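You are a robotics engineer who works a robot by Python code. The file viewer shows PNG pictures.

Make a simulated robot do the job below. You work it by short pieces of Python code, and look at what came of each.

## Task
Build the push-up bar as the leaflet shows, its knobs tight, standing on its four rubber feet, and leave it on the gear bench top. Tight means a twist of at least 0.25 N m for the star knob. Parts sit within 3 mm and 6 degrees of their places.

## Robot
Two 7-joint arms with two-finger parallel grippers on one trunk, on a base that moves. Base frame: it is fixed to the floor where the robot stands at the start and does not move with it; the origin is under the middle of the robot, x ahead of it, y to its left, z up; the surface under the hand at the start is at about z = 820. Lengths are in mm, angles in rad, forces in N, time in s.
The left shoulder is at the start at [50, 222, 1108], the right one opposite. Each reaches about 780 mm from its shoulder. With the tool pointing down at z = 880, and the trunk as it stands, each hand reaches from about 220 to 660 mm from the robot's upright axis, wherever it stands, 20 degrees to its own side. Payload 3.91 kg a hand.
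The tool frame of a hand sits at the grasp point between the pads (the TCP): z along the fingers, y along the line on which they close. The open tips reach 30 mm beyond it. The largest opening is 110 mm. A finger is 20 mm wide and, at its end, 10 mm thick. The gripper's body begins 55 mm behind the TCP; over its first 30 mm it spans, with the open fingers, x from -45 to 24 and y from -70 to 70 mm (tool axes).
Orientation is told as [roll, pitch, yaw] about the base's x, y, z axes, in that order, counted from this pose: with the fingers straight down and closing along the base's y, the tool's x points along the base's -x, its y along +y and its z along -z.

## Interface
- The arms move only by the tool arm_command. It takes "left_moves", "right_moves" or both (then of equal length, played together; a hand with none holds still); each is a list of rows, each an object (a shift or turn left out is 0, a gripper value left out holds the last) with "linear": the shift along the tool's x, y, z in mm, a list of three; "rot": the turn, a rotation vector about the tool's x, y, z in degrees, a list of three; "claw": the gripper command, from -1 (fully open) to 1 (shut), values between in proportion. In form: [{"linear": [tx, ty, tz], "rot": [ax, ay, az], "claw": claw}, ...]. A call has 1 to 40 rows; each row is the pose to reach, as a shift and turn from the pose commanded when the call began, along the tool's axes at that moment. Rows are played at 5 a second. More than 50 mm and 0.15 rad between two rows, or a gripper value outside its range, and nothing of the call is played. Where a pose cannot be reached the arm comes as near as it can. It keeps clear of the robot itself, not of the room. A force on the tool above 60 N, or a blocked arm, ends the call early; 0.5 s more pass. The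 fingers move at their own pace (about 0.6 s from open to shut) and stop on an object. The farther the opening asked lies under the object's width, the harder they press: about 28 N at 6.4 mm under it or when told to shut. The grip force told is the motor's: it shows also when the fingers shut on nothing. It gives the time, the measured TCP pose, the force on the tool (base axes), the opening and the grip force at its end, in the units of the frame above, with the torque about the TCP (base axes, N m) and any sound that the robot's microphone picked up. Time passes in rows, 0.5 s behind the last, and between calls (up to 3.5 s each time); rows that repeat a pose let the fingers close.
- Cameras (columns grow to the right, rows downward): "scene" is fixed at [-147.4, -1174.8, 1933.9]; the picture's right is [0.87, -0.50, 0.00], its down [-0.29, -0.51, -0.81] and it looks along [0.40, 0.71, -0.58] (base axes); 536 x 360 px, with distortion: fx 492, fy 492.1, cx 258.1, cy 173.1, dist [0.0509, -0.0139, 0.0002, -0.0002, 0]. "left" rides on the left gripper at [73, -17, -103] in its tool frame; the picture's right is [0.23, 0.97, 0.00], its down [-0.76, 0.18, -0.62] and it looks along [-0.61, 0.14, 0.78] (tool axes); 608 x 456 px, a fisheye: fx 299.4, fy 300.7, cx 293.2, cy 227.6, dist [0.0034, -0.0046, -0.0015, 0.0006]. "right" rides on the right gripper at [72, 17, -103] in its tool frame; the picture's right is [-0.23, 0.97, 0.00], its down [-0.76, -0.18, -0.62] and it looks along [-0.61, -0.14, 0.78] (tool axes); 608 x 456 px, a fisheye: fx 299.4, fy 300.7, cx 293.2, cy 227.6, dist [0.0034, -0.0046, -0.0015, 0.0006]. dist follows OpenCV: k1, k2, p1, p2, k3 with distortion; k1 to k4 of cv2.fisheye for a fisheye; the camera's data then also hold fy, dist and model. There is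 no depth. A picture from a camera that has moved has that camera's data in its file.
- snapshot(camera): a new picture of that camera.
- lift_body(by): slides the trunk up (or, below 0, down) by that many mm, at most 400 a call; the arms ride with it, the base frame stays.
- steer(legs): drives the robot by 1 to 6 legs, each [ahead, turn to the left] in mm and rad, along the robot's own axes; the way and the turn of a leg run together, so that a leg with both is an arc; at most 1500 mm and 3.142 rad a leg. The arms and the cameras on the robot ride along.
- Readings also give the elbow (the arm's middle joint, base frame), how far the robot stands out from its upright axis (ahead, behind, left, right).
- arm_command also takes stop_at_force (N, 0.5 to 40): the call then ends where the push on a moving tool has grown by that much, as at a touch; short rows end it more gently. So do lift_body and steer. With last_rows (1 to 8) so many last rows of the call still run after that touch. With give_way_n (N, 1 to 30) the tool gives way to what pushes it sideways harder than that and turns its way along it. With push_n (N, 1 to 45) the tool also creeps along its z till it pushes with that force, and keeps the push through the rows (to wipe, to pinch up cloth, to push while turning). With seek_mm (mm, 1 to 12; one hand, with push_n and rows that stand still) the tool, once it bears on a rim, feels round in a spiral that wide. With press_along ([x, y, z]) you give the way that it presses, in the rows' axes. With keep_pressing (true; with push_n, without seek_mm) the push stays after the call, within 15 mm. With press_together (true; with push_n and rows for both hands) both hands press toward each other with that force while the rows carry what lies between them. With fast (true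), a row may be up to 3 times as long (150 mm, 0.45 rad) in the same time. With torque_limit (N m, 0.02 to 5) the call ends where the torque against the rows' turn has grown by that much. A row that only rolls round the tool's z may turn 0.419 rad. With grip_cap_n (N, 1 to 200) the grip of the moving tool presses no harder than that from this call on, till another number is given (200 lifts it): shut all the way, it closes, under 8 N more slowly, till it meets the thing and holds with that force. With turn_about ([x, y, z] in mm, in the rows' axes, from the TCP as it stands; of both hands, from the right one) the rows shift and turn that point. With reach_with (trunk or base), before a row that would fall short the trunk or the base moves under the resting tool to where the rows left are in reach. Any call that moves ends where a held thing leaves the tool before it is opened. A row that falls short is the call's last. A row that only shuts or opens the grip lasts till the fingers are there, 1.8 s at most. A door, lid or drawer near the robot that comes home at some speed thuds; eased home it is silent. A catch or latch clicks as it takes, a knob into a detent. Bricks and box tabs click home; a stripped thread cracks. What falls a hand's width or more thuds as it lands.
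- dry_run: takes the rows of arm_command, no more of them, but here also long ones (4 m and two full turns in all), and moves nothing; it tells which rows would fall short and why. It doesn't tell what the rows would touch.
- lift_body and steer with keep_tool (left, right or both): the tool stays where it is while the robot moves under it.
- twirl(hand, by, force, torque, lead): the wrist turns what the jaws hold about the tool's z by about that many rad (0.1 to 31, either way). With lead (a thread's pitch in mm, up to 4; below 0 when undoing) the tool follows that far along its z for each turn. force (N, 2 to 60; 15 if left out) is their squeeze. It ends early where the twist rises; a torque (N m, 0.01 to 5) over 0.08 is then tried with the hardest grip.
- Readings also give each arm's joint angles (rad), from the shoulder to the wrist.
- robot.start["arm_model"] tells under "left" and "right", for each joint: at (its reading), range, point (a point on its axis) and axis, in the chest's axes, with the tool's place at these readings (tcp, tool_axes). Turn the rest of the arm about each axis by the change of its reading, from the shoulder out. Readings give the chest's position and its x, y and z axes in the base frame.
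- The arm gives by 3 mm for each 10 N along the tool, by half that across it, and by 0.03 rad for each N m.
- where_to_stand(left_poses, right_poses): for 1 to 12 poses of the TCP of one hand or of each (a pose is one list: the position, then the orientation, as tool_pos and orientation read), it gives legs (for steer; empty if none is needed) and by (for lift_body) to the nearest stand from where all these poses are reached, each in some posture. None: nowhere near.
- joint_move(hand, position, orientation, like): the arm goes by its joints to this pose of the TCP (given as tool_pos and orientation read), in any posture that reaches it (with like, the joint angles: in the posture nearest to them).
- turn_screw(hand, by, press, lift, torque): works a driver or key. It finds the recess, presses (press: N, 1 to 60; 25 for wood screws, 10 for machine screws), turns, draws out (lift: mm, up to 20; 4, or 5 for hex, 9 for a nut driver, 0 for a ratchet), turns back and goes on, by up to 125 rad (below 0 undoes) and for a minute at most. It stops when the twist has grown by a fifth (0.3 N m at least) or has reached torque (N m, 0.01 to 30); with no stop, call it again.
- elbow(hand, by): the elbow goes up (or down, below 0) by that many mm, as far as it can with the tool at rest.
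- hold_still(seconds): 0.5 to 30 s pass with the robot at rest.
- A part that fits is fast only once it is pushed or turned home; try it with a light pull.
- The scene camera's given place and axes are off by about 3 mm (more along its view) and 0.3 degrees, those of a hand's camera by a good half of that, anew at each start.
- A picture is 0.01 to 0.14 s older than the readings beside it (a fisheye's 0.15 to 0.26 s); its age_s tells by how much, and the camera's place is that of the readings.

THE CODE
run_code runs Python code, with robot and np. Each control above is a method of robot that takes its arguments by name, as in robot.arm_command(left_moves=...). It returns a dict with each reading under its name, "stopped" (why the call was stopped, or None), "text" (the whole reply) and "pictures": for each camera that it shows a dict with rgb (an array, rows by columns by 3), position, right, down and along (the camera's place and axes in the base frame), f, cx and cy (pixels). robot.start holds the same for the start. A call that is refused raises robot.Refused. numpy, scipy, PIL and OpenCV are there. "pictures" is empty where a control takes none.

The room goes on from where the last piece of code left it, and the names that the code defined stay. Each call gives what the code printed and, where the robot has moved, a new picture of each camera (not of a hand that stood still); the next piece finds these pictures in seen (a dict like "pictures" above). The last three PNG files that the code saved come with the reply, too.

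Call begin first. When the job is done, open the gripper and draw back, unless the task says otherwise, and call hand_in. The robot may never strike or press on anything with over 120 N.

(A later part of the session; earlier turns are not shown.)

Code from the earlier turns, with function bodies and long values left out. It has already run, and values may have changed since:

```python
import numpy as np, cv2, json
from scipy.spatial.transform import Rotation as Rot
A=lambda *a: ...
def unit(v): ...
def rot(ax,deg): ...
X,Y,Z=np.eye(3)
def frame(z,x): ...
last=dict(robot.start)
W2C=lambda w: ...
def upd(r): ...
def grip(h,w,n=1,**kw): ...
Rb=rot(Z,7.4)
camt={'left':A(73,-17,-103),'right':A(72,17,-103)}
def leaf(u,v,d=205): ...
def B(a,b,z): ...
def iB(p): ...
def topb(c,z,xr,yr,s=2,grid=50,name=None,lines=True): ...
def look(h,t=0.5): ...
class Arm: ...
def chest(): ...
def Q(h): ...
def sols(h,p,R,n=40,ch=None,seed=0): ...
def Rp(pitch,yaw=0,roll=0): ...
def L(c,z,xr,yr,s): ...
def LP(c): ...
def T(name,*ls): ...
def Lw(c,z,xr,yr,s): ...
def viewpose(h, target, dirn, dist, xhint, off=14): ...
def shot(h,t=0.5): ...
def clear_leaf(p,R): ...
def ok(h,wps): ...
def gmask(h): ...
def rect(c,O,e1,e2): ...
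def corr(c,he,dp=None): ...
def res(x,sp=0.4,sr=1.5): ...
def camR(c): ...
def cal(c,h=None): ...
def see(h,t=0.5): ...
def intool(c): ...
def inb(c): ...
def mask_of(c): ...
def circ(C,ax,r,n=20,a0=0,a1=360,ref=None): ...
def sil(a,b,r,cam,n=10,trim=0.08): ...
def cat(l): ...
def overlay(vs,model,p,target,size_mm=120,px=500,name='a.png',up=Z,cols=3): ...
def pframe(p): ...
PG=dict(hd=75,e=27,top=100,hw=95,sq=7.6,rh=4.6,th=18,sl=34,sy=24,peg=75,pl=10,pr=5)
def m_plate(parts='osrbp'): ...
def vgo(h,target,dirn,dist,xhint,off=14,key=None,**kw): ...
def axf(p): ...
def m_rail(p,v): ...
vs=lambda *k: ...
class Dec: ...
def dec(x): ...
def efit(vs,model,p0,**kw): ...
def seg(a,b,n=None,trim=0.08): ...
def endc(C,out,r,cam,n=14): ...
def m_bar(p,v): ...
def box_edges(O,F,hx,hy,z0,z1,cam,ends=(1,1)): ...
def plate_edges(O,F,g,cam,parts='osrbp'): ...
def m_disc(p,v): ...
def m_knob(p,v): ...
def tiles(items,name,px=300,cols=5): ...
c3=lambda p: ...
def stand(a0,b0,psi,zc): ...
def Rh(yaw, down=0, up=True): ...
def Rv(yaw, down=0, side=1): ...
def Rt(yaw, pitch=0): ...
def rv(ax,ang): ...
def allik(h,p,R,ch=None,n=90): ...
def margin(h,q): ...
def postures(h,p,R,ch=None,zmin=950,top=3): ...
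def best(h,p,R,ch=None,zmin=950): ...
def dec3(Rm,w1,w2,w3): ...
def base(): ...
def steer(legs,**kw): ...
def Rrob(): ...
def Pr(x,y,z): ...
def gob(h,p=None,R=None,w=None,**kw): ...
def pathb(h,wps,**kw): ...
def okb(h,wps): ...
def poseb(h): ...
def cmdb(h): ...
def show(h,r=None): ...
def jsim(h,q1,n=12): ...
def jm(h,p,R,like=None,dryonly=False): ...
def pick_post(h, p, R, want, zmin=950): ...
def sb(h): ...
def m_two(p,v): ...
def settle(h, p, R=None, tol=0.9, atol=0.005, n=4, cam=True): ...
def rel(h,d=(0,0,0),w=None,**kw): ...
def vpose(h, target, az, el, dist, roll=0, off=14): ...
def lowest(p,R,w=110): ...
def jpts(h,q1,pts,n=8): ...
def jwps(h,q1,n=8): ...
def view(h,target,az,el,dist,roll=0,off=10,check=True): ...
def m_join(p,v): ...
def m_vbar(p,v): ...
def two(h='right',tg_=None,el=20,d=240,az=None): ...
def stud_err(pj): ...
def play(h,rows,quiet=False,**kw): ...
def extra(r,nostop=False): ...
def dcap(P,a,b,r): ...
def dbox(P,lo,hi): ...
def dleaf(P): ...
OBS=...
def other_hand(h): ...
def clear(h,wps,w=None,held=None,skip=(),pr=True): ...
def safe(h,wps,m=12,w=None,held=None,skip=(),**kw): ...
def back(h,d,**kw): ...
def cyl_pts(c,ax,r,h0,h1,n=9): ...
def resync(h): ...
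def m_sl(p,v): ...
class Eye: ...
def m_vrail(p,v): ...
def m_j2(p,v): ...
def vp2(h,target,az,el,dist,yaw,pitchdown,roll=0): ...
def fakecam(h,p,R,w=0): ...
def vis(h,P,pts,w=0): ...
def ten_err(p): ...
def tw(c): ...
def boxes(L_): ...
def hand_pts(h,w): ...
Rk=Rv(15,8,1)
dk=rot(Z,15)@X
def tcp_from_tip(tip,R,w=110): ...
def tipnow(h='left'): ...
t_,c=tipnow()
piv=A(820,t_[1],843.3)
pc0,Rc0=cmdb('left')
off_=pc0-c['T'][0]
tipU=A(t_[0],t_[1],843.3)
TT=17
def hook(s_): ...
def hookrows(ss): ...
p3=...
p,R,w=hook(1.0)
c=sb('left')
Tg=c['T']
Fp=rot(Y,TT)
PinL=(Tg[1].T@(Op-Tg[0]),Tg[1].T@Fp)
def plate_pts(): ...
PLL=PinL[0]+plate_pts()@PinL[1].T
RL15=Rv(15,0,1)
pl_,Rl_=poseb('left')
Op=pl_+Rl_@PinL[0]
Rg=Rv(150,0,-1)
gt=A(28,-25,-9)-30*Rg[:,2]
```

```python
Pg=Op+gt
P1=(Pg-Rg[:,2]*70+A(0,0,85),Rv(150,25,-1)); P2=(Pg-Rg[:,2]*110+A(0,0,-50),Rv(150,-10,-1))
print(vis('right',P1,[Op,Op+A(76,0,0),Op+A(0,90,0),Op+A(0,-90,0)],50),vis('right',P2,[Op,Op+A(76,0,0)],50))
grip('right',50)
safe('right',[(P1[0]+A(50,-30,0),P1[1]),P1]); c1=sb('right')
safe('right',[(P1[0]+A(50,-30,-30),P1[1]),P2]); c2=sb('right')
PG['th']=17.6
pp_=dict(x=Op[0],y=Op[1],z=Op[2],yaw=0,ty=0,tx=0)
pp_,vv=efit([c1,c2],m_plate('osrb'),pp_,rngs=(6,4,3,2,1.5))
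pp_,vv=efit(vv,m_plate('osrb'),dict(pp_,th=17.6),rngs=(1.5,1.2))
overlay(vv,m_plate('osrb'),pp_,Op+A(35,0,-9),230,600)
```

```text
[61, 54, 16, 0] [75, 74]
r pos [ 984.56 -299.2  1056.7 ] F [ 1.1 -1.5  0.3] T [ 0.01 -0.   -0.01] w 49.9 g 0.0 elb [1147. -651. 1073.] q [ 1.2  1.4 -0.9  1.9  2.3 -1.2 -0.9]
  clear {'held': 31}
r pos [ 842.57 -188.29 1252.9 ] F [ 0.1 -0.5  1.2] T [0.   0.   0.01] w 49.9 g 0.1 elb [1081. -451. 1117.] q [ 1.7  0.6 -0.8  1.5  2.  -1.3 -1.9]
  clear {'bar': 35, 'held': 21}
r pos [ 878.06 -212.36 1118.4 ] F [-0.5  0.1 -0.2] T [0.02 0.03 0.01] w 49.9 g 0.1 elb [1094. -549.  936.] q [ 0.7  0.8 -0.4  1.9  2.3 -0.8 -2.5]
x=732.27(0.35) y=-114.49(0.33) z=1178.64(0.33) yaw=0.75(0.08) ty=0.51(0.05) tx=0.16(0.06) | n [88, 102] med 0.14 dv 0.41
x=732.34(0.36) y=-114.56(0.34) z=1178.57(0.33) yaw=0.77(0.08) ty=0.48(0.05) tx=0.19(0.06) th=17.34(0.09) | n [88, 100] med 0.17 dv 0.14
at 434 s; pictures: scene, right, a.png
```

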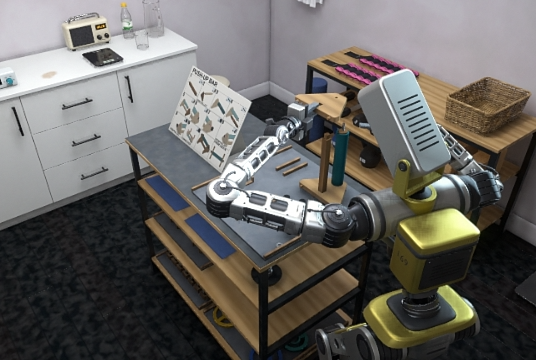

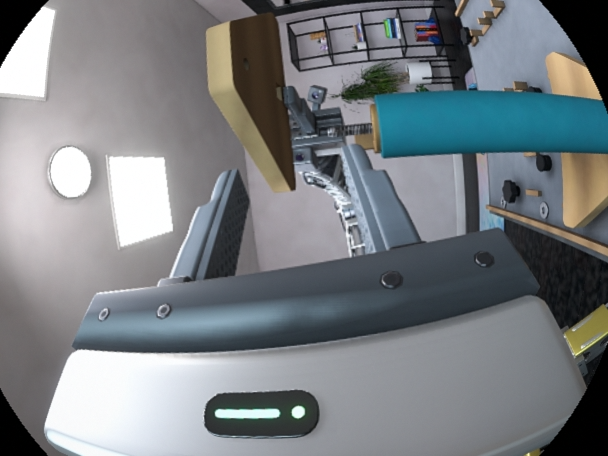

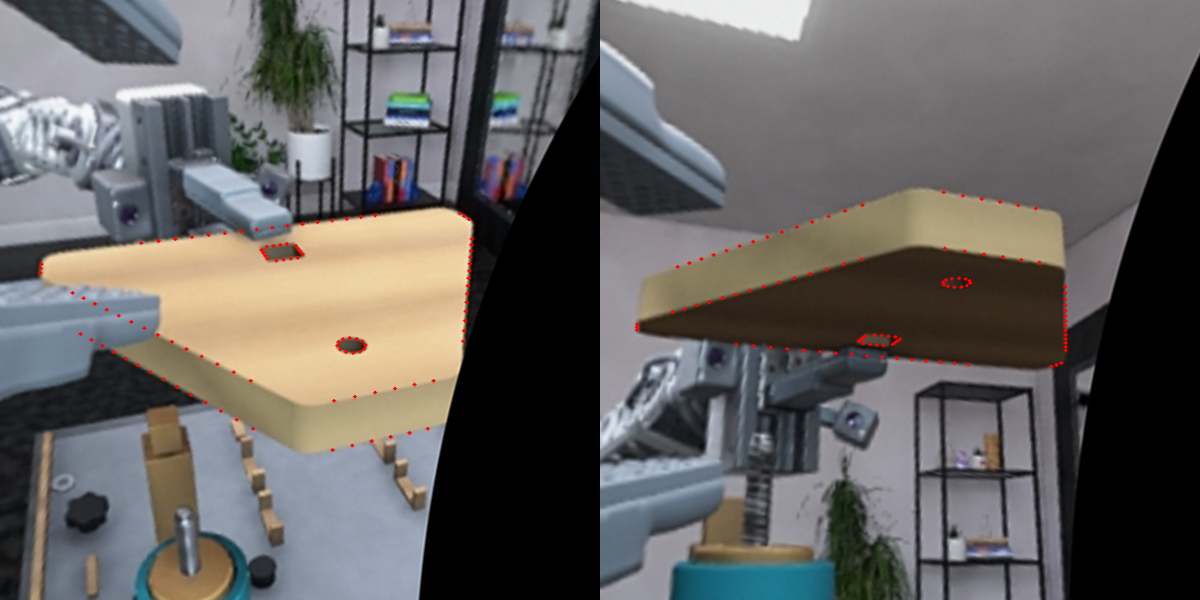

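```python
PG['th']=17.4
Op,Fp=pframe(pp_); Pg=Op+Fp@A(28,-25,-8.7)-30*(Fp@Rg)[:,2]; Rg2=Fp@Rg
print(okb('right',[(Pg-Rg2[:,2]*70,Rg2),(Pg,Rg2),(A(720,-170.5,1150)+gt,Rg),(A(720,-170.5,1096)+gt,Rg)]))
safe('right',[(Pg-Rg2[:,2]*75,Rg2)],skip=('held',))
settle('right',Pg-Rg2[:,2]*75,Rg2)
grip('right',40)
clear('right',[(Pg,Rg2)],skip=('held',))
rel('right',Rg2[:,2]*75,step=8,stop_at_force=4)
c=settle('right',Pg,Rg2)
overlay([c],m_plate('osrb'),pp_,Op+A(45,-20,-9),130,500)
```

```text
True
  clear {'bar': 31}
r pos [ 856.1  -191.25 1166.7 ] F [ 0.1 -0.8  0.8] T [-0.01 -0.03  0.  ] w 49.9 g 0.1 elb [1105. -506.  999.] q [ 1.1  0.8 -0.6  1.8  2.2 -0.8 -2.2]
  settle right 1 err [-0.2  -0.71 -0.21] mrad [2.  1.5 3. ]
r pos [ 852.68 -190.41 1168.2 ] F [-0.1  0.3 -0.3] T [0.01 0.01 0.  ] w 39.9 g 0.0 elb [1104. -502. 1001.] q [ 1.1  0.8 -0.6  1.8  2.2 -0.8 -2.2]
  clear {'bar': 22, 'rail': 53, 'other': 42}
r pos [ 788.61 -152.64 1168.5 ] F [0.  0.2 0.2] T [-0.01  0.01 -0.01] w 39.9 g 0.0 elb [1073. -455. 1008.] q [ 1.2  0.6 -0.8  1.7  2.  -0.7 -2.1]
  settle right 4 err [ 1.04 -0.73  0.33] mrad [-2.  -2.8 -2.5]
at 445 s; pictures: scene, right, a.png
```

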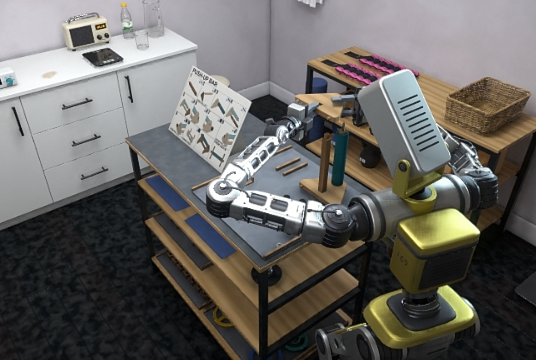

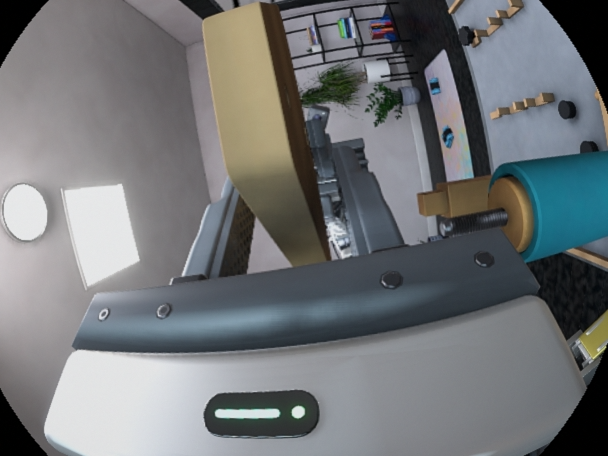

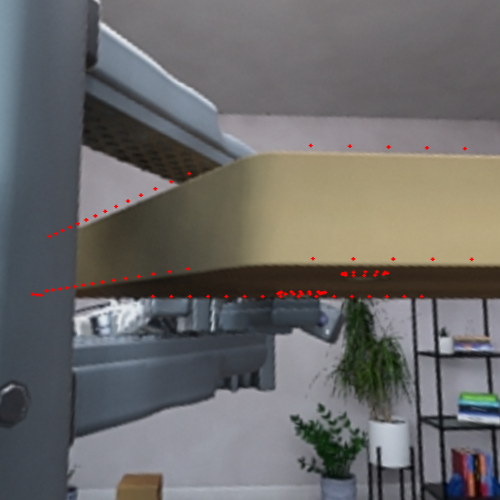

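```python
rel('right',(0,0,-0.6),quiet=True)
grip('right',24); grip('right',0,2); show('left')
assert 15<last['right_grip_width']<20 and last['right_grasp_force']>20
grip('left',24); grip('left',44); back('left',60,step=10)
upd(robot.hold_still(seconds=1)); print(last['right_mean force'],last['right_torque'])
grip('left',0)
OBS.pop('held')
TB=A(720,-170.5,1080)
for az,el,d,tgt in((20,20,300,TB+A(35,0,25)),(-40,20,300,TB+A(35,0,25)),(50,15,260,TB+A(35,0,25)),(-60,15,280,TB+A(35,0,25))):
    P=vpose('left',tgt,az,el,d,0,8); print(az,P[0],best('left',*P)); print(okb('left',[P]))
```

```text
r pos [ 786.79 -155.03 1168.7 ] F [0.7 0.3 0. ] T [ 0.02 -0.    0.  ] w 23.9 g 0.0 elb [1074. -453. 1007.] q [ 1.2  0.6 -0.8  1.7  2.  -0.7 -2.1]
r pos [ 786.81 -154.83 1168.6 ] F [0.4 0.6 1. ] T [-0.04 -0.03  0.05] w 17.5 g 27.9 elb [1074. -453. 1007.] q [ 1.2  0.6 -0.8  1.7  2.  -0.7 -2.1]
l pos [ 689.83 -122.77 1169.4 ] F [ 0.1 -0.1 -2.3] T [-0.01  0.13 -0.02] w 17.8 g 28.0 elb [ 242. -279. 1129.] q [ 1.8  1.1 -1.6  2.  -1.   0.1  1.2]
l pos [ 689.86 -122.57 1169.5 ] F [-0.3  0.3 -0.3] T [-0.   -0.01  0.01] w 24.0 g 0.1 elb [ 240. -276. 1127.] q [ 1.8  1.1 -1.6  2.  -1.   0.1  1.2]
l pos [ 689.77 -122.46 1169.5 ] F [-0.3  0.5  0.3] T [ 0.03 -0.03  0.02] w 43.6 g 0.0 elb [ 240. -277. 1126.] q [ 1.8  1.1 -1.6  2.  -1.   0.1  1.2]
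l pos [ 631.28 -137.25 1168.9 ] F [-0.1  0.5  0.2] T [-0.01  0.   -0.03] w 43.6 g 0.1 elb [ 199. -313. 1100.] q [ 1.6  1.3 -1.4  2.1 -0.9  0.3  1. ]
[0.3, -0.33, -0.13] [-0.08, -0.09, -0.01]
l pos [ 633.69 -136.55 1169.  ] F [-0.5  0.4 -0.1] T [ 0.04 -0.02 -0.03] w 0.0 g 21.8 elb [ 200. -315. 1101.] q [ 1.6  1.3 -1.4  2.1 -0.9  0.3  1. ]
20 [ 601.94 -208.12 1223.71] [m0.42 q1 -0.4 q5 2.2 q6 -0.8 q7 0.0 ez1207] [m0.42 q1 1.5 q5 1.7 q6 -1.4 q7 0.3 ez1084] [m0.28 q1 0.1 q5 -0.2 q6 0.6 q7 2.6 ez1291]
   dry: left hand would fall short: row 3 (row 3: joint 1, 7 at its end (1 is at the shoulder); short by 5.0 mm and 0.07 rad; another posture of the arm reaches the last pose; with reach_with the robot looks for a place from which the rows are in reach)
False
-40 [ 645.89  -56.76 1223.71] NONE
   dry: left hand would fall short: row 3 (row 3: joint 6 at its end (1 is at the shoulder); short by 7.0 mm and 0.105 rad; the last pose is in reach with the trunk moved by 50.0 mm; with reach_with the robot looks for a place from which the rows are in reach)
False
50 [ 659.83 -257.48 1199.24] [m0.10 q1 -1.0 q5 -1.9 q6 1.5 q7 -1.8 ez1208] [m0.10 q1 -0.8 q5 1.3 q6 -1.3 q7 1.4 ez1244] [m0.10 q1 2.1 q5 -1.9 q6 1.5 q7 -1.8 ez1208]
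True
-60 [ 696.16  -34.59 1204.42] NONE
   dry: left hand would fall short: row 3 (row 3: joint 6 at its end (1 is at the shoulder); short by 33.0 mm and 0.471 rad; no clear posture reaches the last pose from here; it does with the base 100.0 mm ahead and 0.0 to the left and the trunk moved by 150.0; with reach_with the robot looks for a place from which the rows are in reach)
False
at 451 s; pictures: scene, right, left
```

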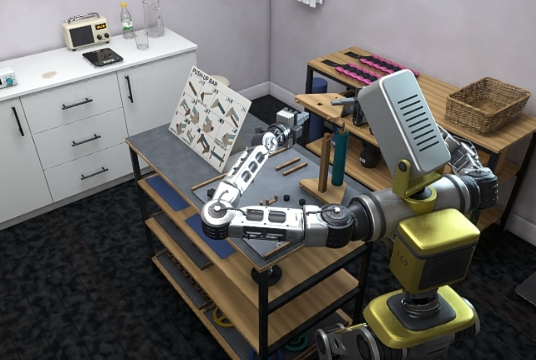

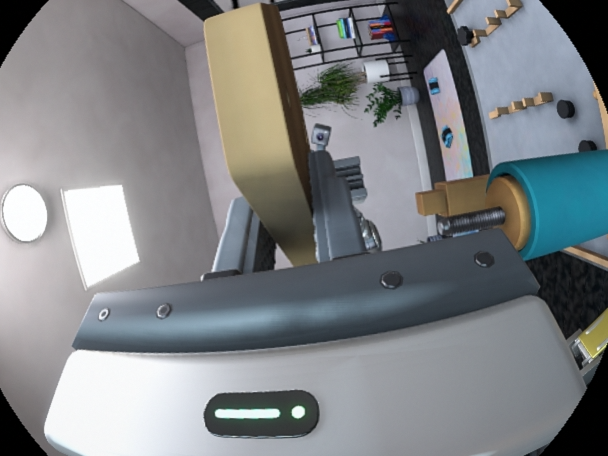

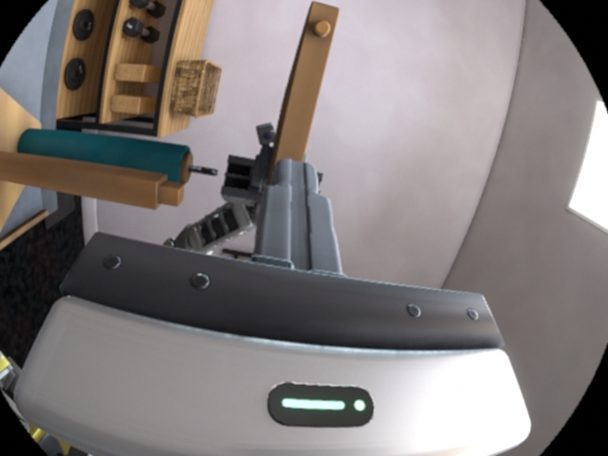

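```python
tgB=TB+A(30,0,25)
def vside(h,target,az,el,dist,yaw,down,side):
    d=rot(Z,az)@A(np.cos(np.radians(el)),0,-np.sin(np.radians(el))); cam=np.array(target,float)-d*dist
    R=Rv(yaw,down,side); return cam-R@camt[h],R
OBS['held']=lambda P:dbox(P,A(682,-266,1080),A(835,-20,1180))
key=[TB+A(0,0,10),TB+A(77,0,20),TB+A(-28,70,45),TB+A(-28,-70,45),TB+A(0,0,-80)]
for az,el,d,yaw in((-45,-14,250,-40),(-35,-14,250,-30),(15,-14,250,20),(28,-14,250,30),(35,-14,250,38)):
    P=vside('left',tgB,az,el,d,yaw,0,1); print(az,P[0].round(),vis('left',P,key),best('left',*P)); clear('left',[((600,-150,1080),RL15),P]); print(okb('left',[P]))
```

```text
-45 [ 610. -121. 1062.] [76, 29, 77, 24, 63] [m0.42 q1 1.5 q5 -0.0 q6 1.6 q7 -0.1 ez1079] [m0.24 q1 1.0 q5 2.5 q6 -1.7 q7 -2.8 ez968] [m0.16 q1 1.9 q5 -2.7 q6 -1.7 q7 2.8 ez1157]
  clear {'rail': 67, 'held': 21}
True
-35 [ 604. -146. 1062.] [81, 35, 51, 24, 59] [m0.71 q1 1.5 q5 -0.0 q6 1.3 q7 -0.1 ez1080] [m0.26 q1 0.9 q5 2.5 q6 -1.4 q7 -2.7 ez959] [m0.18 q1 -1.0 q5 0.6 q6 1.4 q7 -0.5 ez1198]
  clear {'rail': 67, 'held': 21}
True
15 [ 637. -267. 1062.] [52, 72, -1, 62, 26] NONE
  clear {'rail': 63, 'held': 15}
   dry: left hand would fall short: row 2 (row 2: joint 3, 4 at its end (1 is at the shoulder); short by 54.0 mm and 0.017 rad; the last pose is in reach with the trunk moved by 150.0 mm; with reach_with the robot looks for a place from which the rows are in reach)
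False
28 [ 662. -296. 1062.] [30, 67, -1, 97, 3] NONE
  clear {'rail': 57, 'held': 5}
   dry: left hand would fall short: row 2 (row 2: joint 4 at its end (1 is at the shoulder); short by 98.0 mm and 0.14 rad; the last pose is in reach with the trunk moved by 150.0 mm; with reach_with the robot looks for a place from which the rows are in reach)
False
35 [ 677. -304. 1062.] [31, 78, -1, 108, 4] NONE
  clear {'rail': 53, 'held': 2}
   dry: left hand would fall short: row 1, 2 (row 1: joint 4 at its end (1 is at the shoulder); short by 11.0 mm and 0.017 rad; the last pose is in reach with the trunk moved by 150.0 mm; with reach_with the robot looks for a place from which the rows are in reach)
False
at 451 s; pictures: scene
```

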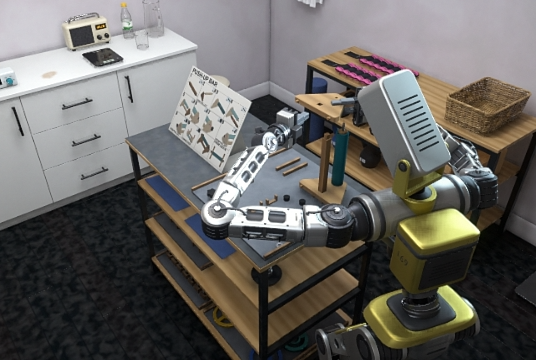

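```python
for az,el,d,yaw,pd in((-65,-14,230,-25,8),(-55,-14,230,-20,8),(20,-14,230,-15,8),(28,-14,230,-10,8),(28,-14,240,-15,8)):
    P=vp2('left',tgB,az,el,d,yaw,pd); print(az,P[0].round(),vis('left',P,key),best('left',*P)); clear('left',[((590,-130,1100),Rh(-15,8,False)),P]); print(okb('left',[((590,-130,1100),Rh(-15,8,False)),P]))
```

```text
-65 [ 765.   -0. 1107.] [13, 90, 0, -1, -1] NONE
  clear {'leaf': 56, 'rail': 66, 'held': -32}
   dry: left hand would fall short: row 5 (row 5: the arm is stretched; short by 21.0 mm and 0.017 rad; no clear posture reaches the last pose from here; it does with the base 100.0 mm ahead and 0.0 to the left; it does with the tool turned by [0.157, 0.332, 0.367] rad about the base axes; with reach_with the robot looks for a place from which the rows are in reach)
False
-55 [ 733.  -10. 1107.] [39, 104, 0, -1, -1] [m0.52 q1 1.5 q5 -0.6 q6 1.5 q7 1.8 ez1084] [m0.50 q1 1.5 q5 2.3 q6 -1.5 q7 -1.3 ez1074] [m0.24 q1 1.8 q5 -2.6 q6 -1.5 q7 -1.7 ez1149]
  clear {'held': -31}
True
20 [ 653. -259. 1107.] [86, 95, 2, 0, 34] [m0.30 q1 -0.7 q5 0.4 q6 0.6 q7 1.4 ez1197] [m0.30 q1 -0.5 q5 -2.5 q6 -0.7 q7 -2.0 ez1229] [m0.30 q1 1.6 q5 -0.3 q6 0.6 q7 2.0 ez1094]
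  clear {'rail': 56, 'held': -3}
True
28 [ 666. -278. 1107.] [80, 99, 0, 6, 24] [m0.18 q1 -0.9 q5 0.1 q6 0.4 q7 1.6 ez1162] [m0.18 q1 -0.6 q5 -2.7 q6 -0.4 q7 -1.8 ez1196] [m0.18 q1 2.1 q5 -0.1 q6 0.4 q7 1.8 ez1144]
  clear {'rail': 54, 'held': -5}
True
28 [ 657. -292. 1105.] [70, 90, 0, 23, 14] [m0.18 q1 -0.8 q5 0.1 q6 0.5 q7 1.6 ez1161] [m0.18 q1 -0.5 q5 -2.6 q6 -0.6 q7 -1.9 ez1213] [m0.18 q1 2.1 q5 -0.0 q6 0.5 q7 1.7 ez1144]
  clear {'rail': 61, 'held': 3}
True
at 451 s; pictures: scene
```

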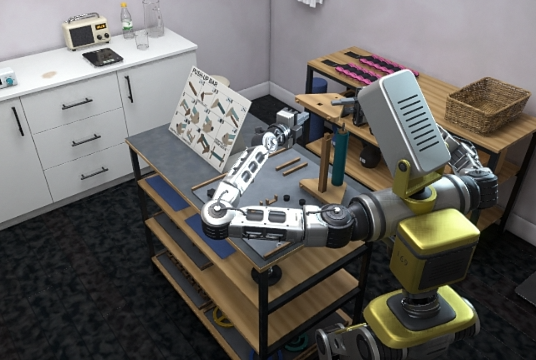

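```python
c=sb('right'); Tg=c['T']; Op,Fp=pframe(pp_); Op=Op+A(0,0,-0.5); PinR=(Tg[1].T@(Op-Tg[0]),Tg[1].T@Fp); print(PinR[0])
def dplate(P,O,F):
    L_=(P-O)@F; x,y,z=L_[:,0],np.abs(L_[:,1]),L_[:,2]
    q=np.c_[np.max([-38-x,x-101.1,y-95,(y-23.8-(101.1-x)*0.659)*0.835],0),np.maximum(z,-17.5-z)]
    return np.linalg.norm(np.maximum(q,0),axis=1)+np.minimum(q.max(1),0)
def heldR(): p,R=poseb('right'); return p+R@PinR[0],R@PinR[1]
OBS['held']=lambda P:dplate(P,*heldR())
def tool_for(O,F,Pin): R=F@Pin[1].T; return O-R@Pin[0],R
resync('right')
P=tool_for(A(719.7,-170.5,1141),rot(Z,0.3),PinR)
safe('right',[P],held=PinR[0]+plate_pts()@PinR[1].T,skip=('held',),m=8,step=10)
cand=[]
for az,el,d,yaw,pd in((-55,-14,255,-28,2),(-45,-14,260,-20,2),(22,-14,270,-12,2),(15,-14,270,-15,2)):
    P=vp2('left',tgB,az,el,d,yaw,pd); cand.append(P); print(az,P[0].round(),vis('left',P,key),best('left',*P)); clear('left',[((590,-130,1110),Rh(-15,2,False)),P]); print(okb('left',[((590,-130,1110),Rh(-15,2,False)),P]))
```

```text
[ 7.77 -9.33 67.73]
  resync right [-4.46 -0.29  3.01] [-2.7  0.3  1.6]
  clear {'bar': 10, 'rail': 23, 'other': 30}
r pos [ 773.67 -210.2  1131.7 ] F [-1.4 -0.7  0.8] T [-0.09 -0.04  0.01] w 17.5 g 27.9 elb [1097. -502.  991.] q [ 1.1  0.7 -0.8  2.   1.9 -0.6 -2. ]
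-55 [ 709.   -2. 1113.] [63, 77, 52, 32, -1] NONE
  clear {'leaf': 67, 'held': 2}
   dry: left hand would fall short: row 5 (row 5: the arm is stretched; short by 13.0 mm and 0.017 rad; no clear posture reaches the last pose from here; it does with the base 100.0 mm ahead and 0.0 to the left; it does with the tool turned by [0.14, 0.349, 0.367] rad about the base axes; with reach_with the robot looks for a place from which the rows are in reach)
False
-45 [ 677.  -12. 1111.] [75, 76, 63, 37, -1] [m0.59 q1 1.6 q5 -0.0 q6 1.4 q7 1.6 ez1106] [m0.47 q1 1.3 q5 2.4 q6 -1.5 q7 -1.3 ez1044] [m0.26 q1 1.2 q5 -1.4 q6 1.7 q7 2.0 ez1016]
  clear {'held': 7}
True
22 [ 614. -274. 1109.] [111, 108, 39, 21, 34] [m0.18 q1 -0.8 q5 0.1 q6 0.6 q7 1.5 ez1127] [m0.18 q1 -0.2 q5 -2.3 q6 -0.8 q7 -2.2 ez1246] [m0.18 q1 1.5 q5 -0.1 q6 0.6 q7 1.8 ez1091]
  clear {'held': 25}
True
15 [ 603. -249. 1109.] [109, 98, 46, 5, 40] [m0.32 q1 -0.5 q5 0.3 q6 0.8 q7 1.3 ez1165] [m0.32 q1 -0.3 q5 -2.4 q6 -0.9 q7 -2.2 ez1245] [m0.32 q1 2.0 q5 0.0 q6 0.7 q7 1.6 ez1113]
  clear {'held': 25}
True
at 454 s; pictures: scene, right
```

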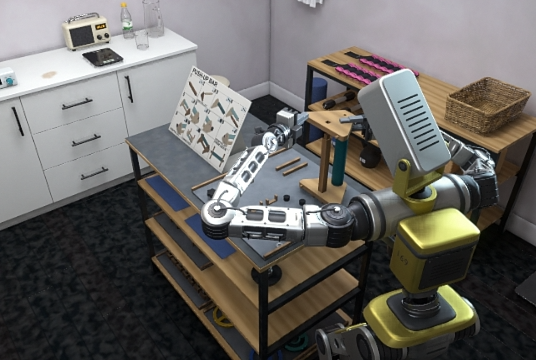

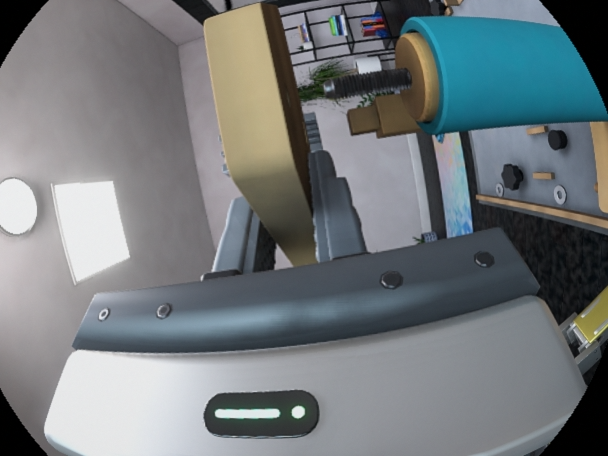

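```python
mid=(A(580,-90,1110),Rh(-15,2,False))
safe('left',[((590,-130,1130),RL15),mid])
eyeL=Eye('left',[cand[1],cand[3]],mid)
def m_top(p,v):
    c=v['position']
    E=m_plate('osrb')(dict(x=p['px'],y=p['py'],z=p['pz'],yaw=p['pyaw'],tx=p['ptx'],ty=p['pty']),v)
    T_=A(p['bx'],p['by'],p['bz']); bx=unit(T_-A(796.2,-170.2,860.4))
    if p['st']: E+=sil(T_+bx*3,T_+bx*p['st'],3.7,c,8,0.05)
    E+=sil(T_-bx*8,T_-bx*60,21.1,c,5,0.03)
    S_=A(p['sx'],p['sy'],p['sz']); F=frame(S_-A(719.7,-170.5,860.4),rot(Z,p['syaw'])@X)
    if v['h']=='left': E+=box_edges(S_,F,10.62,10.62,-90,0,c,(0,1))
    if p['tl']: E+=box_edges(S_,F,6.68,6.68,3,p['tl'],c,(0,1))
    return E
O_,F_=heldR()
pt=dict(px=O_[0],py=O_[1],pz=O_[2],pyaw=0.3,ptx=0,pty=0,bx=796.3,by=-170.2,bz=1081,st=27,sx=719.7,sy=-170.4,sz=1079.7,syaw=0.1,tl=16.4)
FT_=['px','py','pz','pyaw','ptx','pty','bx','by','sx','sy','sz','syaw']
vw=eyeL()+[sb('right')]
pt,vv=efit(vw,m_top,pt,free=FT_,rngs=(4,3,2,1.5,1.2))
def top_err(p):
    O,F=pframe(dict(x=p['px'],y=p['py'],z=p['pz'],yaw=p['pyaw'],tx=p['ptx'],ty=p['pty']))
    return A(p['bx'],p['by'],p['bz']+30)-(O+F@A(PG['hd'],0,-17.4)),A(p['sx'],p['sy'],p['sz']+16.4)-(O+F@A(0,0,-17.4))
print(top_err(pt)); overlay(vv,m_top,pt,tgB+A(8,0,5),170,560)
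```

```text
clear {'held': 27}
l pos [ 577.48  -90.33 1108.2 ] F [ 1.3 -0.1 -0.5] T [-0.03 -0.01 -0.01] w 0.0 g 22.3 elb [ 233. -278. 1077.] q [ 1.4  1.1 -1.3  1.5 -0.2  1.2  1.7]
px=721.32(0.28) py=-171.18(0.20) pz=1140.15(0.27) pyaw=0.35(0.11) ptx=-0.11(0.05) pty=-0.31(0.04) bx=796.38(0.32) by=-171.33(0.20) sx=721.89(0.30) sy=-172.15(0.20) sz=1080.18(0.27) syaw=0.11(0.34) | n [153, 160, 79] med 0.26 dv 1.37
(array([ -1.32,  -0.59, -12.16]), array([  0.47,  -0.94, -26.16]))
at 464 s; pictures: scene, left, a.png
```

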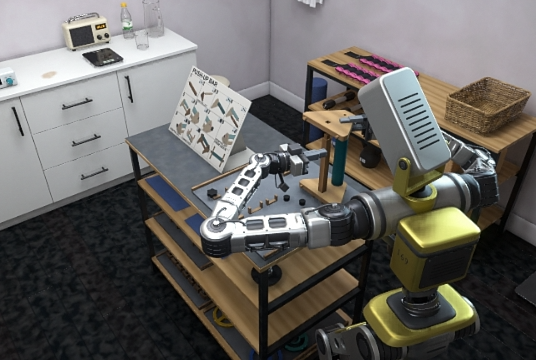

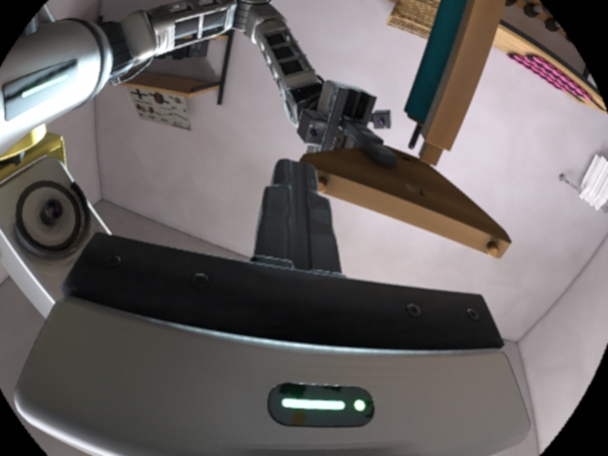

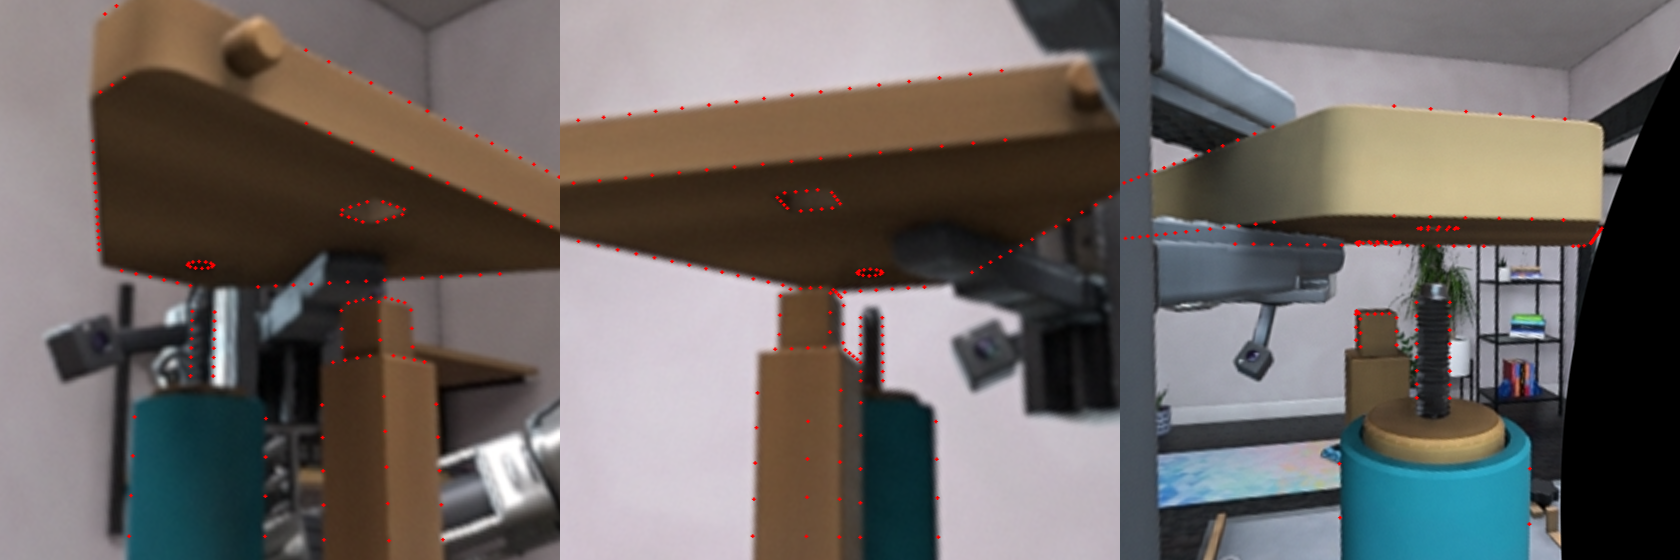

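```python
def m_top(p,v):
    c=v['position']
    E=m_plate('osrb' if v['h']=='left' else 'ob')(dict(x=p['px'],y=p['py'],z=p['pz'],yaw=p['pyaw'],tx=p['ptx'],ty=p['pty']),v)
    T_=A(p['bx'],p['by'],p['bz']); bx=unit(T_-A(796.2,-170.2,860.4))
    if p['st']: E+=sil(T_+bx*3,T_+bx*p['st'],p['rs'],c,8,0.05)
    if v['h']=='right': E+=sil(T_-bx*1.8,T_-bx*3.8,15.9,c,4,0.03)+[circ(T_-bx*0.6,bx,15.3,10,100,260,ref=c-T_)]
    S_=A(p['sx'],p['sy'],p['sz']); F=frame(S_-A(719.7,-170.5,860.4),rot(Z,p['syaw'])@X)
    E+=box_edges(S_,F,10.62,10.62,-90 if v['h']=='left' else -14,0,c,(0,1))
    if p['tl']: E+=box_edges(S_,F,6.68,6.68,3,p['tl'],c,(0,1))
    return E
pt.update(rs=3.8,st=25)
pt,vv=efit(vw,m_top,pt,free=FT_+['bz','rs'],rngs=(2,1.5,1.2),shift=0.9); print(top_err(pt))
for it in range(5):
    e1,e2=top_err(pt); e=(e1*2+e2)/3
    if it and np.hypot(*e1[:2])<0.7 and e1[2]>-5: break
    d=A(e[0],e[1],0)*(1 if it==0 else 0.7); d[2]=(e1[2]+3) if e1[2]<-5 else 0
    t0=poseb('right')[0]; rel('right',d,step=4,quiet=True); dd=(d+poseb('right')[0]-t0)/2; pt.update(px=pt['px']+dd[0],py=pt['py']+dd[1],pz=pt['pz']+dd[2])
    vw=eyeL()+[sb('right')]; pt,vv=efit(vw,m_top,pt,free=FT_+['bz'],rngs=(2.5,2,1.5,1.2),shift=0.9); print(top_err(pt))
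overlay(vv,m_top,pt,tgB+A(8,0,5),150,500)
```

```text
px=720.95(0.43) py=-170.46(0.30) pz=1140.38(0.52) pyaw=0.49(0.09) ptx=-0.17(0.05) pty=-0.25(0.04) bx=795.89(0.45) by=-170.18(0.28) sx=721.09(0.46) sy=-171.01(0.30) sz=1080.13(0.52) syaw=-0.00(0.27) bz=1081.31(0.53) rs=3.67(0.04) | n [146, 159, 89] med 0.21 dv 2.44
(array([ -1.43,  -0.33, -12.  ]), array([  0.06,  -0.5 , -26.45]))
px=719.71(0.44) py=-170.76(0.28) pz=1131.18(0.52) pyaw=0.48(0.09) ptx=-0.16(0.05) pty=-0.48(0.06) bx=792.84(0.49) by=-168.51(0.30) sx=721.32(0.47) sy=-170.22(0.29) sz=1080.69(0.52) syaw=-0.30(0.28) bz=1080.67(0.53) | n [140, 144, 82] med 0.19 dv 3.13
(array([-3.3 ,  1.66, -3.74]), array([  1.47,   0.58, -16.69]))
px=718.42(0.44) py=-169.28(0.28) pz=1130.87(0.52) pyaw=0.51(0.11) ptx=-0.18(0.05) pty=-0.37(0.05) bx=794.25(0.45) by=-169.50(0.27) sx=721.46(0.46) sy=-170.20(0.29) sz=1080.98(0.52) syaw=-1.02(0.30) bz=1081.92(0.53) | n [147, 155, 50] med 0.17 dv 1.98
(array([-0.58, -0.84, -2.05]), array([  2.92,  -0.86, -16.09]))
px=717.75(0.45) py=-170.32(0.30) pz=1131.52(0.52) pyaw=0.31(0.11) ptx=-0.10(0.05) pty=-0.37(0.05) bx=793.70(0.46) by=-170.23(0.29) sx=721.28(0.46) sy=-170.76(0.30) sz=1081.07(0.52) syaw=-0.38(0.27) bz=1081.85(0.53) | n [156, 144, 63] med 0.19 dv 1.95
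(array([-0.45, -0.3 , -2.75]), array([  3.42,  -0.4 , -16.65]))
at 478 s; pictures: scene, right, left, a.png
```

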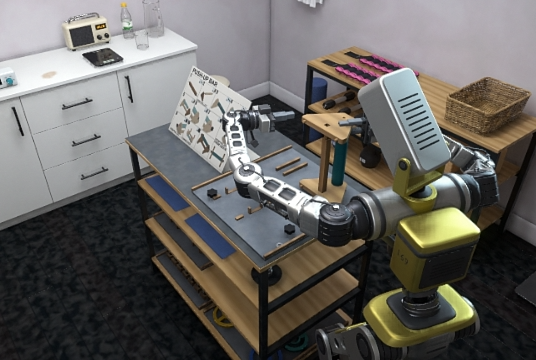

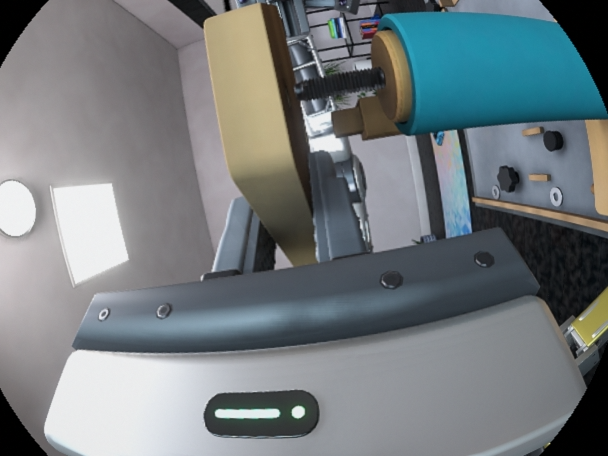

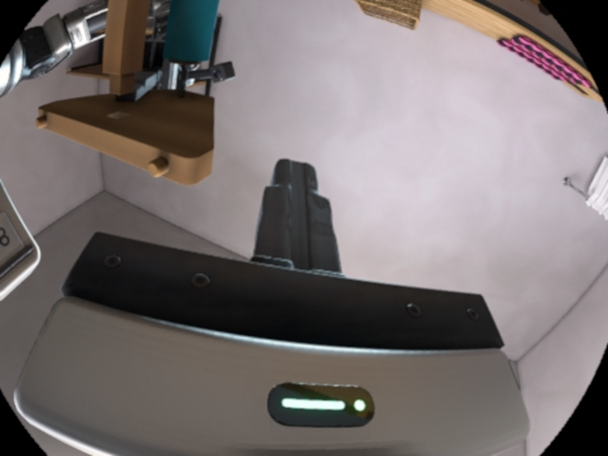

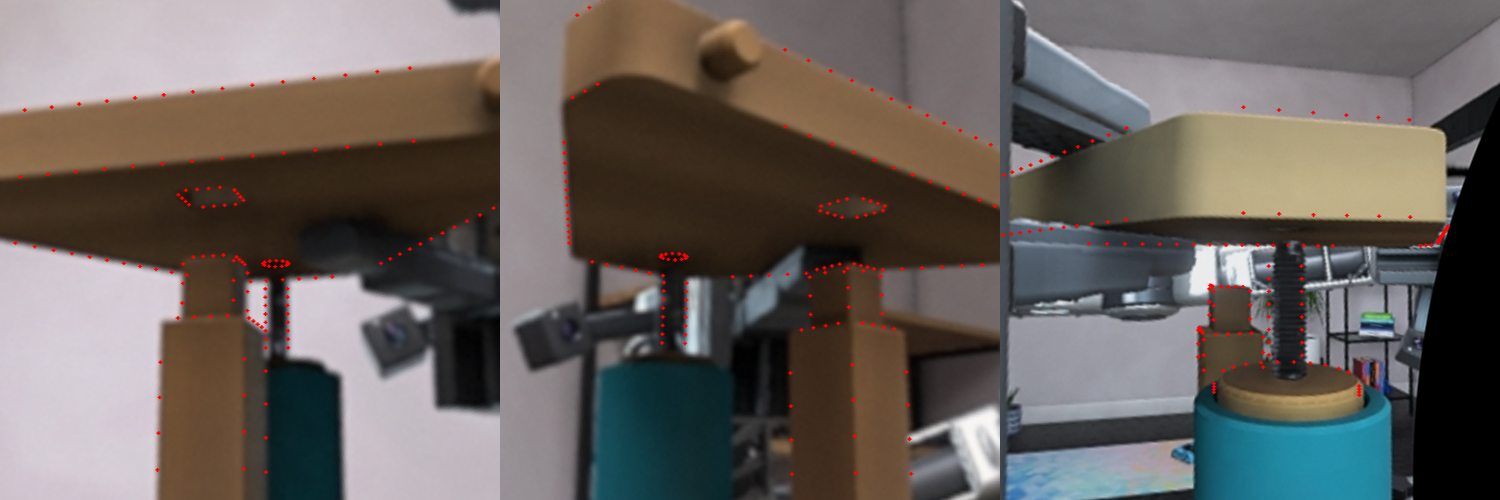

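```python
def plp(p): return dict(x=p['px'],y=p['py'],z=p['pz'],yaw=p['pyaw'],tx=p['ptx'],ty=p['pty'])
def m_ten(p,v):
    c=v['position']; S_=A(p['sx'],p['sy'],p['sz']); F=frame(S_-A(720.5,-170.5,860.4),rot(Z,p['syaw'])@X)
    return box_edges(S_,F,10.62,10.62,-90 if v['h']=='left' else -14,0,c,(0,1))+(box_edges(S_,F,6.68,6.68,3,p['tl'],c,(0,1)) if p['tl'] else [])
def m_stud(p,v):
    c=v['position']; T_=A(p['bx'],p['by'],p['bz'])
    return (sil(T_+Z*3,T_+Z*p['st'],p['rs'],c,10,0.05) if p['st'] else [])+sil(T_-Z*1.8,T_-Z*3.8,15.9,c,4,0.03)+[circ(T_-Z*0.6,Z,15.3,10,100,260,ref=c-T_)]
def leftfit(vw,pt,rngs=(3,2,1.5,1.2)):
    return efit(vw,lambda p,v:m_plate('osrb')(plp(p),v)+m_ten(p,v),pt,free=['px','py','pz','pyaw','ptx','pty','sx','sy','sz','syaw'],rngs=rngs,shift=0.7)
pt,vl=leftfit(vw[:2],pt); print('tenon err',top_err(pt)[1])
cR=vw[2]; O_,F_=cR['T'][0]+cR['T'][1]@PinR[0],cR['T'][1]@PinR[1]
pr1,_=efit([cR],m_plate('ob'),dict(x=O_[0],y=O_[1],z=O_[2],yaw=pt['pyaw'],tx=pt['ptx'],ty=pt['pty']),free=['x','y','z','yaw','tx','ty'],prior=dict(yaw=0.2,tx=0.2,ty=0.2),rngs=(10,7,4,3,2),shift=0)
pr2,_=efit([cR],m_stud,dict(bx=796.3,by=-170.2,bz=1081,st=25,rs=3.7),free=['bx','by','bz','rs'],rngs=(8,6,4,3,2),shift=0)
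pr3,_=efit([cR],m_ten,dict(sx=719.7,sy=-170.4,sz=1080,syaw=0,tl=16.4),free=['sx','sy','sz'],prior=dict(sx=1),rngs=(4,3,2),shift=0)
O_,F_=pframe(pr1); print('stud err',A(pr2['bx'],pr2['by'],pr2['bz']+30)-(O_+F_@A(PG['hd'],0,-17.4)))
overlay([cR],lambda p,v:m_plate('osrb')(pr1,v)+m_stud(pr2,v)+m_ten(pr3,v),None,[790,-175,1100],120,800)
```

```text
px=718.95(0.48) py=-170.54(0.32) pz=1131.82(0.51) pyaw=0.42(0.12) ptx=-0.17(0.06) pty=-0.29(0.06) sx=722.10(0.47) sy=-170.74(0.34) sz=1081.16(0.50) syaw=-0.81(0.33) | n [140, 130] med 0.17 dv 1.89
tenon err [  3.07  -0.15 -16.86]
x=717.10(0.27) y=-170.22(0.21) z=1130.97(0.09) yaw=0.43(0.11) tx=0.04(0.09) ty=-0.17(0.05) | n [38] med 0.14 dv 0.0
bx=794.47(0.32) by=-168.47(0.10) bz=1081.39(0.09) rs=3.55(0.04) | n [36] med 0.18 dv 0.0
sx=720.63(0.69) sy=-169.74(0.12) sz=1080.80(0.14) | n [31] med 0.27 dv 0.0
stud err [ 1.03  1.16 -2.4 ]
at 478 s; pictures: a.png
```

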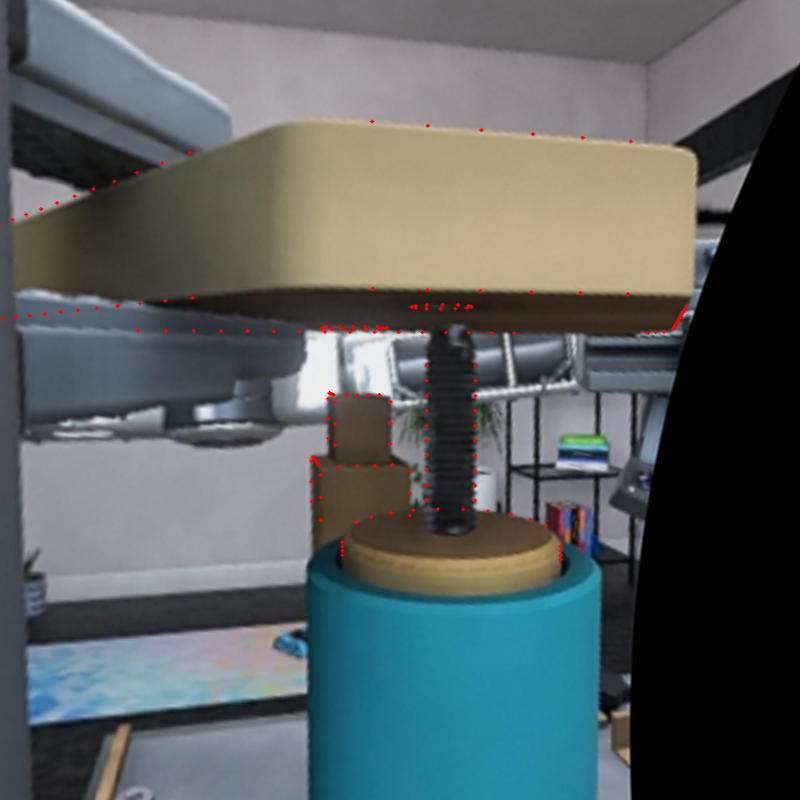

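```python
cR0=cR; pr1_0=dict(pr1)
def studerr():
    c=sb('right'); g=dict(cR0); g['rgb']=c['rgb']   # the plate is fixed in this camera's frame
    d=cR0['T'][0]-c['T'][0]; q=dict(pr2); q.update(bx=pr2['bx']+d[0],by=pr2['by']+d[1],bz=pr2['bz']+d[2]); q['st']=min(25,pr1_0['z']-17.4-q['bz']-7)
    if q['st']<6: q['st']=0
    q,_=efit([g],m_stud,q,free=['bx','by','bz'],rngs=(8,6,4,3,2),shift=0,verbose=False)
    O_,F_=pframe(pr1_0); e=A(q['bx'],q['by'],q['bz']+30)-(O_+F_@A(PG['hd'],0,-17.4)); print('stud err',e); return e,g,q
e=A(1.3,1.16,-2.4)
for it in range(5):
    rel('right',(e[0]*0.8,e[1]*0.8,0),quiet=True); e,g,q=studerr(); e[0]+=0.3
    if np.hypot(e[0],e[1])<0.6: break
z0=poseb('right')[0][2]
rel('right',(0,0,-11),step=1,stop_at_force=3)
print('went',z0-poseb('right')[0][2]); e,g,q=studerr()
overlay([g],lambda p,v:m_plate('osrb')(pr1,v)+m_stud(q,v),None,[790,-175,1105],100,500)
```

```text
stud err [ 0.23  0.2  -1.88]
r pos [ 773.88 -210.12 1111.8 ] F [-0.3  0.5 -0.4] T [-0.04 -0.06 -0.03] w 17.5 g 27.9 elb [1096. -508.  980.] q [ 1.   0.7 -0.8  2.   1.9 -0.6 -2.1]
went 9.900000000000091
stud err [-1.26  0.18  8.65]
at 482 s; pictures: scene, right, a.png
```

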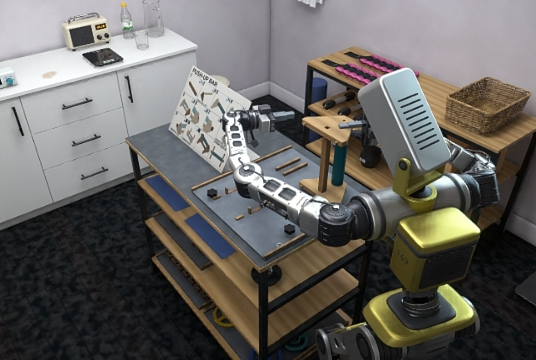

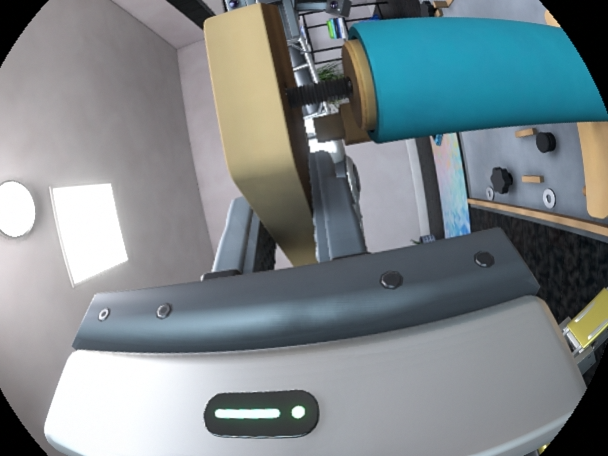

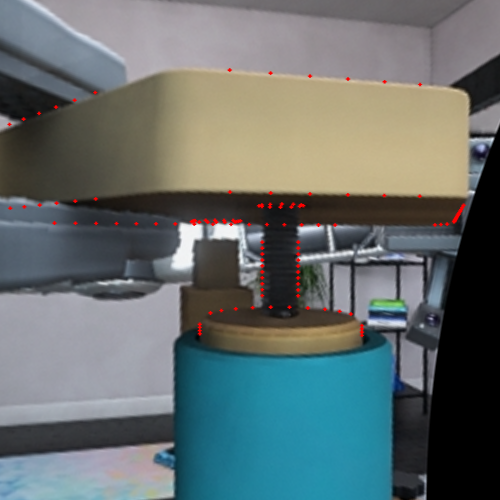

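```python
O_,F_=heldR(); pt.update(px=pt['px']+1.3,py=pt['py']+0.9,pz=pt['pz']-10.3)
for it in range(6):
    pt,vl=leftfit(eyeL(),pt); e=top_err(pt)[1]; print('tenon err',e)
    if max(abs(e[0]),abs(e[1]))<0.45 and e[2]>-4.5: break
    d=A(e[0],e[1],0)*0.8; d[2]=(e[2]+3) if e[2]<-4.5 else 0
    t0=poseb('right')[0]; rel('right',d,step=2,quiet=True); dd=(d+poseb('right')[0]-t0)/2; pt.update(px=pt['px']+dd[0],py=pt['py']+dd[1],pz=pt['pz']+dd[2])
show('right')
overlay(vl,lambda p,v:m_plate('osrb')(plp(p),v)+m_ten(p,v),pt,[721,-170,1098],70,450)
```

```text
px=720.93(0.50) py=-169.97(0.35) pz=1120.98(0.51) pyaw=0.18(0.13) ptx=-0.17(0.05) pty=-0.39(0.06) sx=721.92(0.49) sy=-171.27(0.39) sz=1081.32(0.50) syaw=-0.97(0.34) | n [126, 132] med 0.17 dv 1.61
tenon err [ 0.87 -1.25 -5.86]
px=721.21(0.52) py=-171.49(0.35) pz=1117.52(0.51) pyaw=0.32(0.14) ptx=-0.12(0.05) pty=-0.36(0.06) sx=721.90(0.51) sy=-171.78(0.40) sz=1080.77(0.51) syaw=-0.79(0.35) | n [131, 119] med 0.18 dv 1.73
tenon err [ 0.58 -0.25 -2.95]
px=721.11(0.51) py=-172.40(0.35) pz=1116.28(0.51) pyaw=0.24(0.13) ptx=-0.12(0.05) pty=-0.33(0.06) sx=722.20(0.52) sy=-171.74(0.40) sz=1080.18(0.50) syaw=-0.98(0.34) | n [120, 130] med 0.17 dv 1.69
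tenon err [ 0.99  0.7  -2.31]
px=723.46(0.52) py=-171.77(0.35) pz=1116.81(0.51) pyaw=0.19(0.14) ptx=-0.16(0.05) pty=-0.32(0.07) sx=722.55(0.52) sy=-171.42(0.40) sz=1080.53(0.50) syaw=-0.69(0.35) | n [125, 118] med 0.19 dv 1.78
tenon err [-1.    0.4  -2.48]
px=721.62(0.53) py=-171.11(0.35) pz=1116.35(0.51) pyaw=0.19(0.14) ptx=-0.16(0.05) pty=-0.38(0.06) sx=721.88(0.53) sy=-171.51(0.40) sz=1080.57(0.51) syaw=-0.85(0.34) | n [125, 122] med 0.19 dv 1.33
tenon err [ 0.15 -0.35 -1.98]
r pos [ 774.46 -210.3  1108.3 ] F [-0.2 -0.2 -0.5] T [-0.06 -0.03  0.01] w 17.5 g 27.9 elb [1095. -506.  978.] q [ 1.   0.8 -0.8  2.   1.9 -0.6 -2.1]
at 504 s; pictures: scene, right, left, a.png
```

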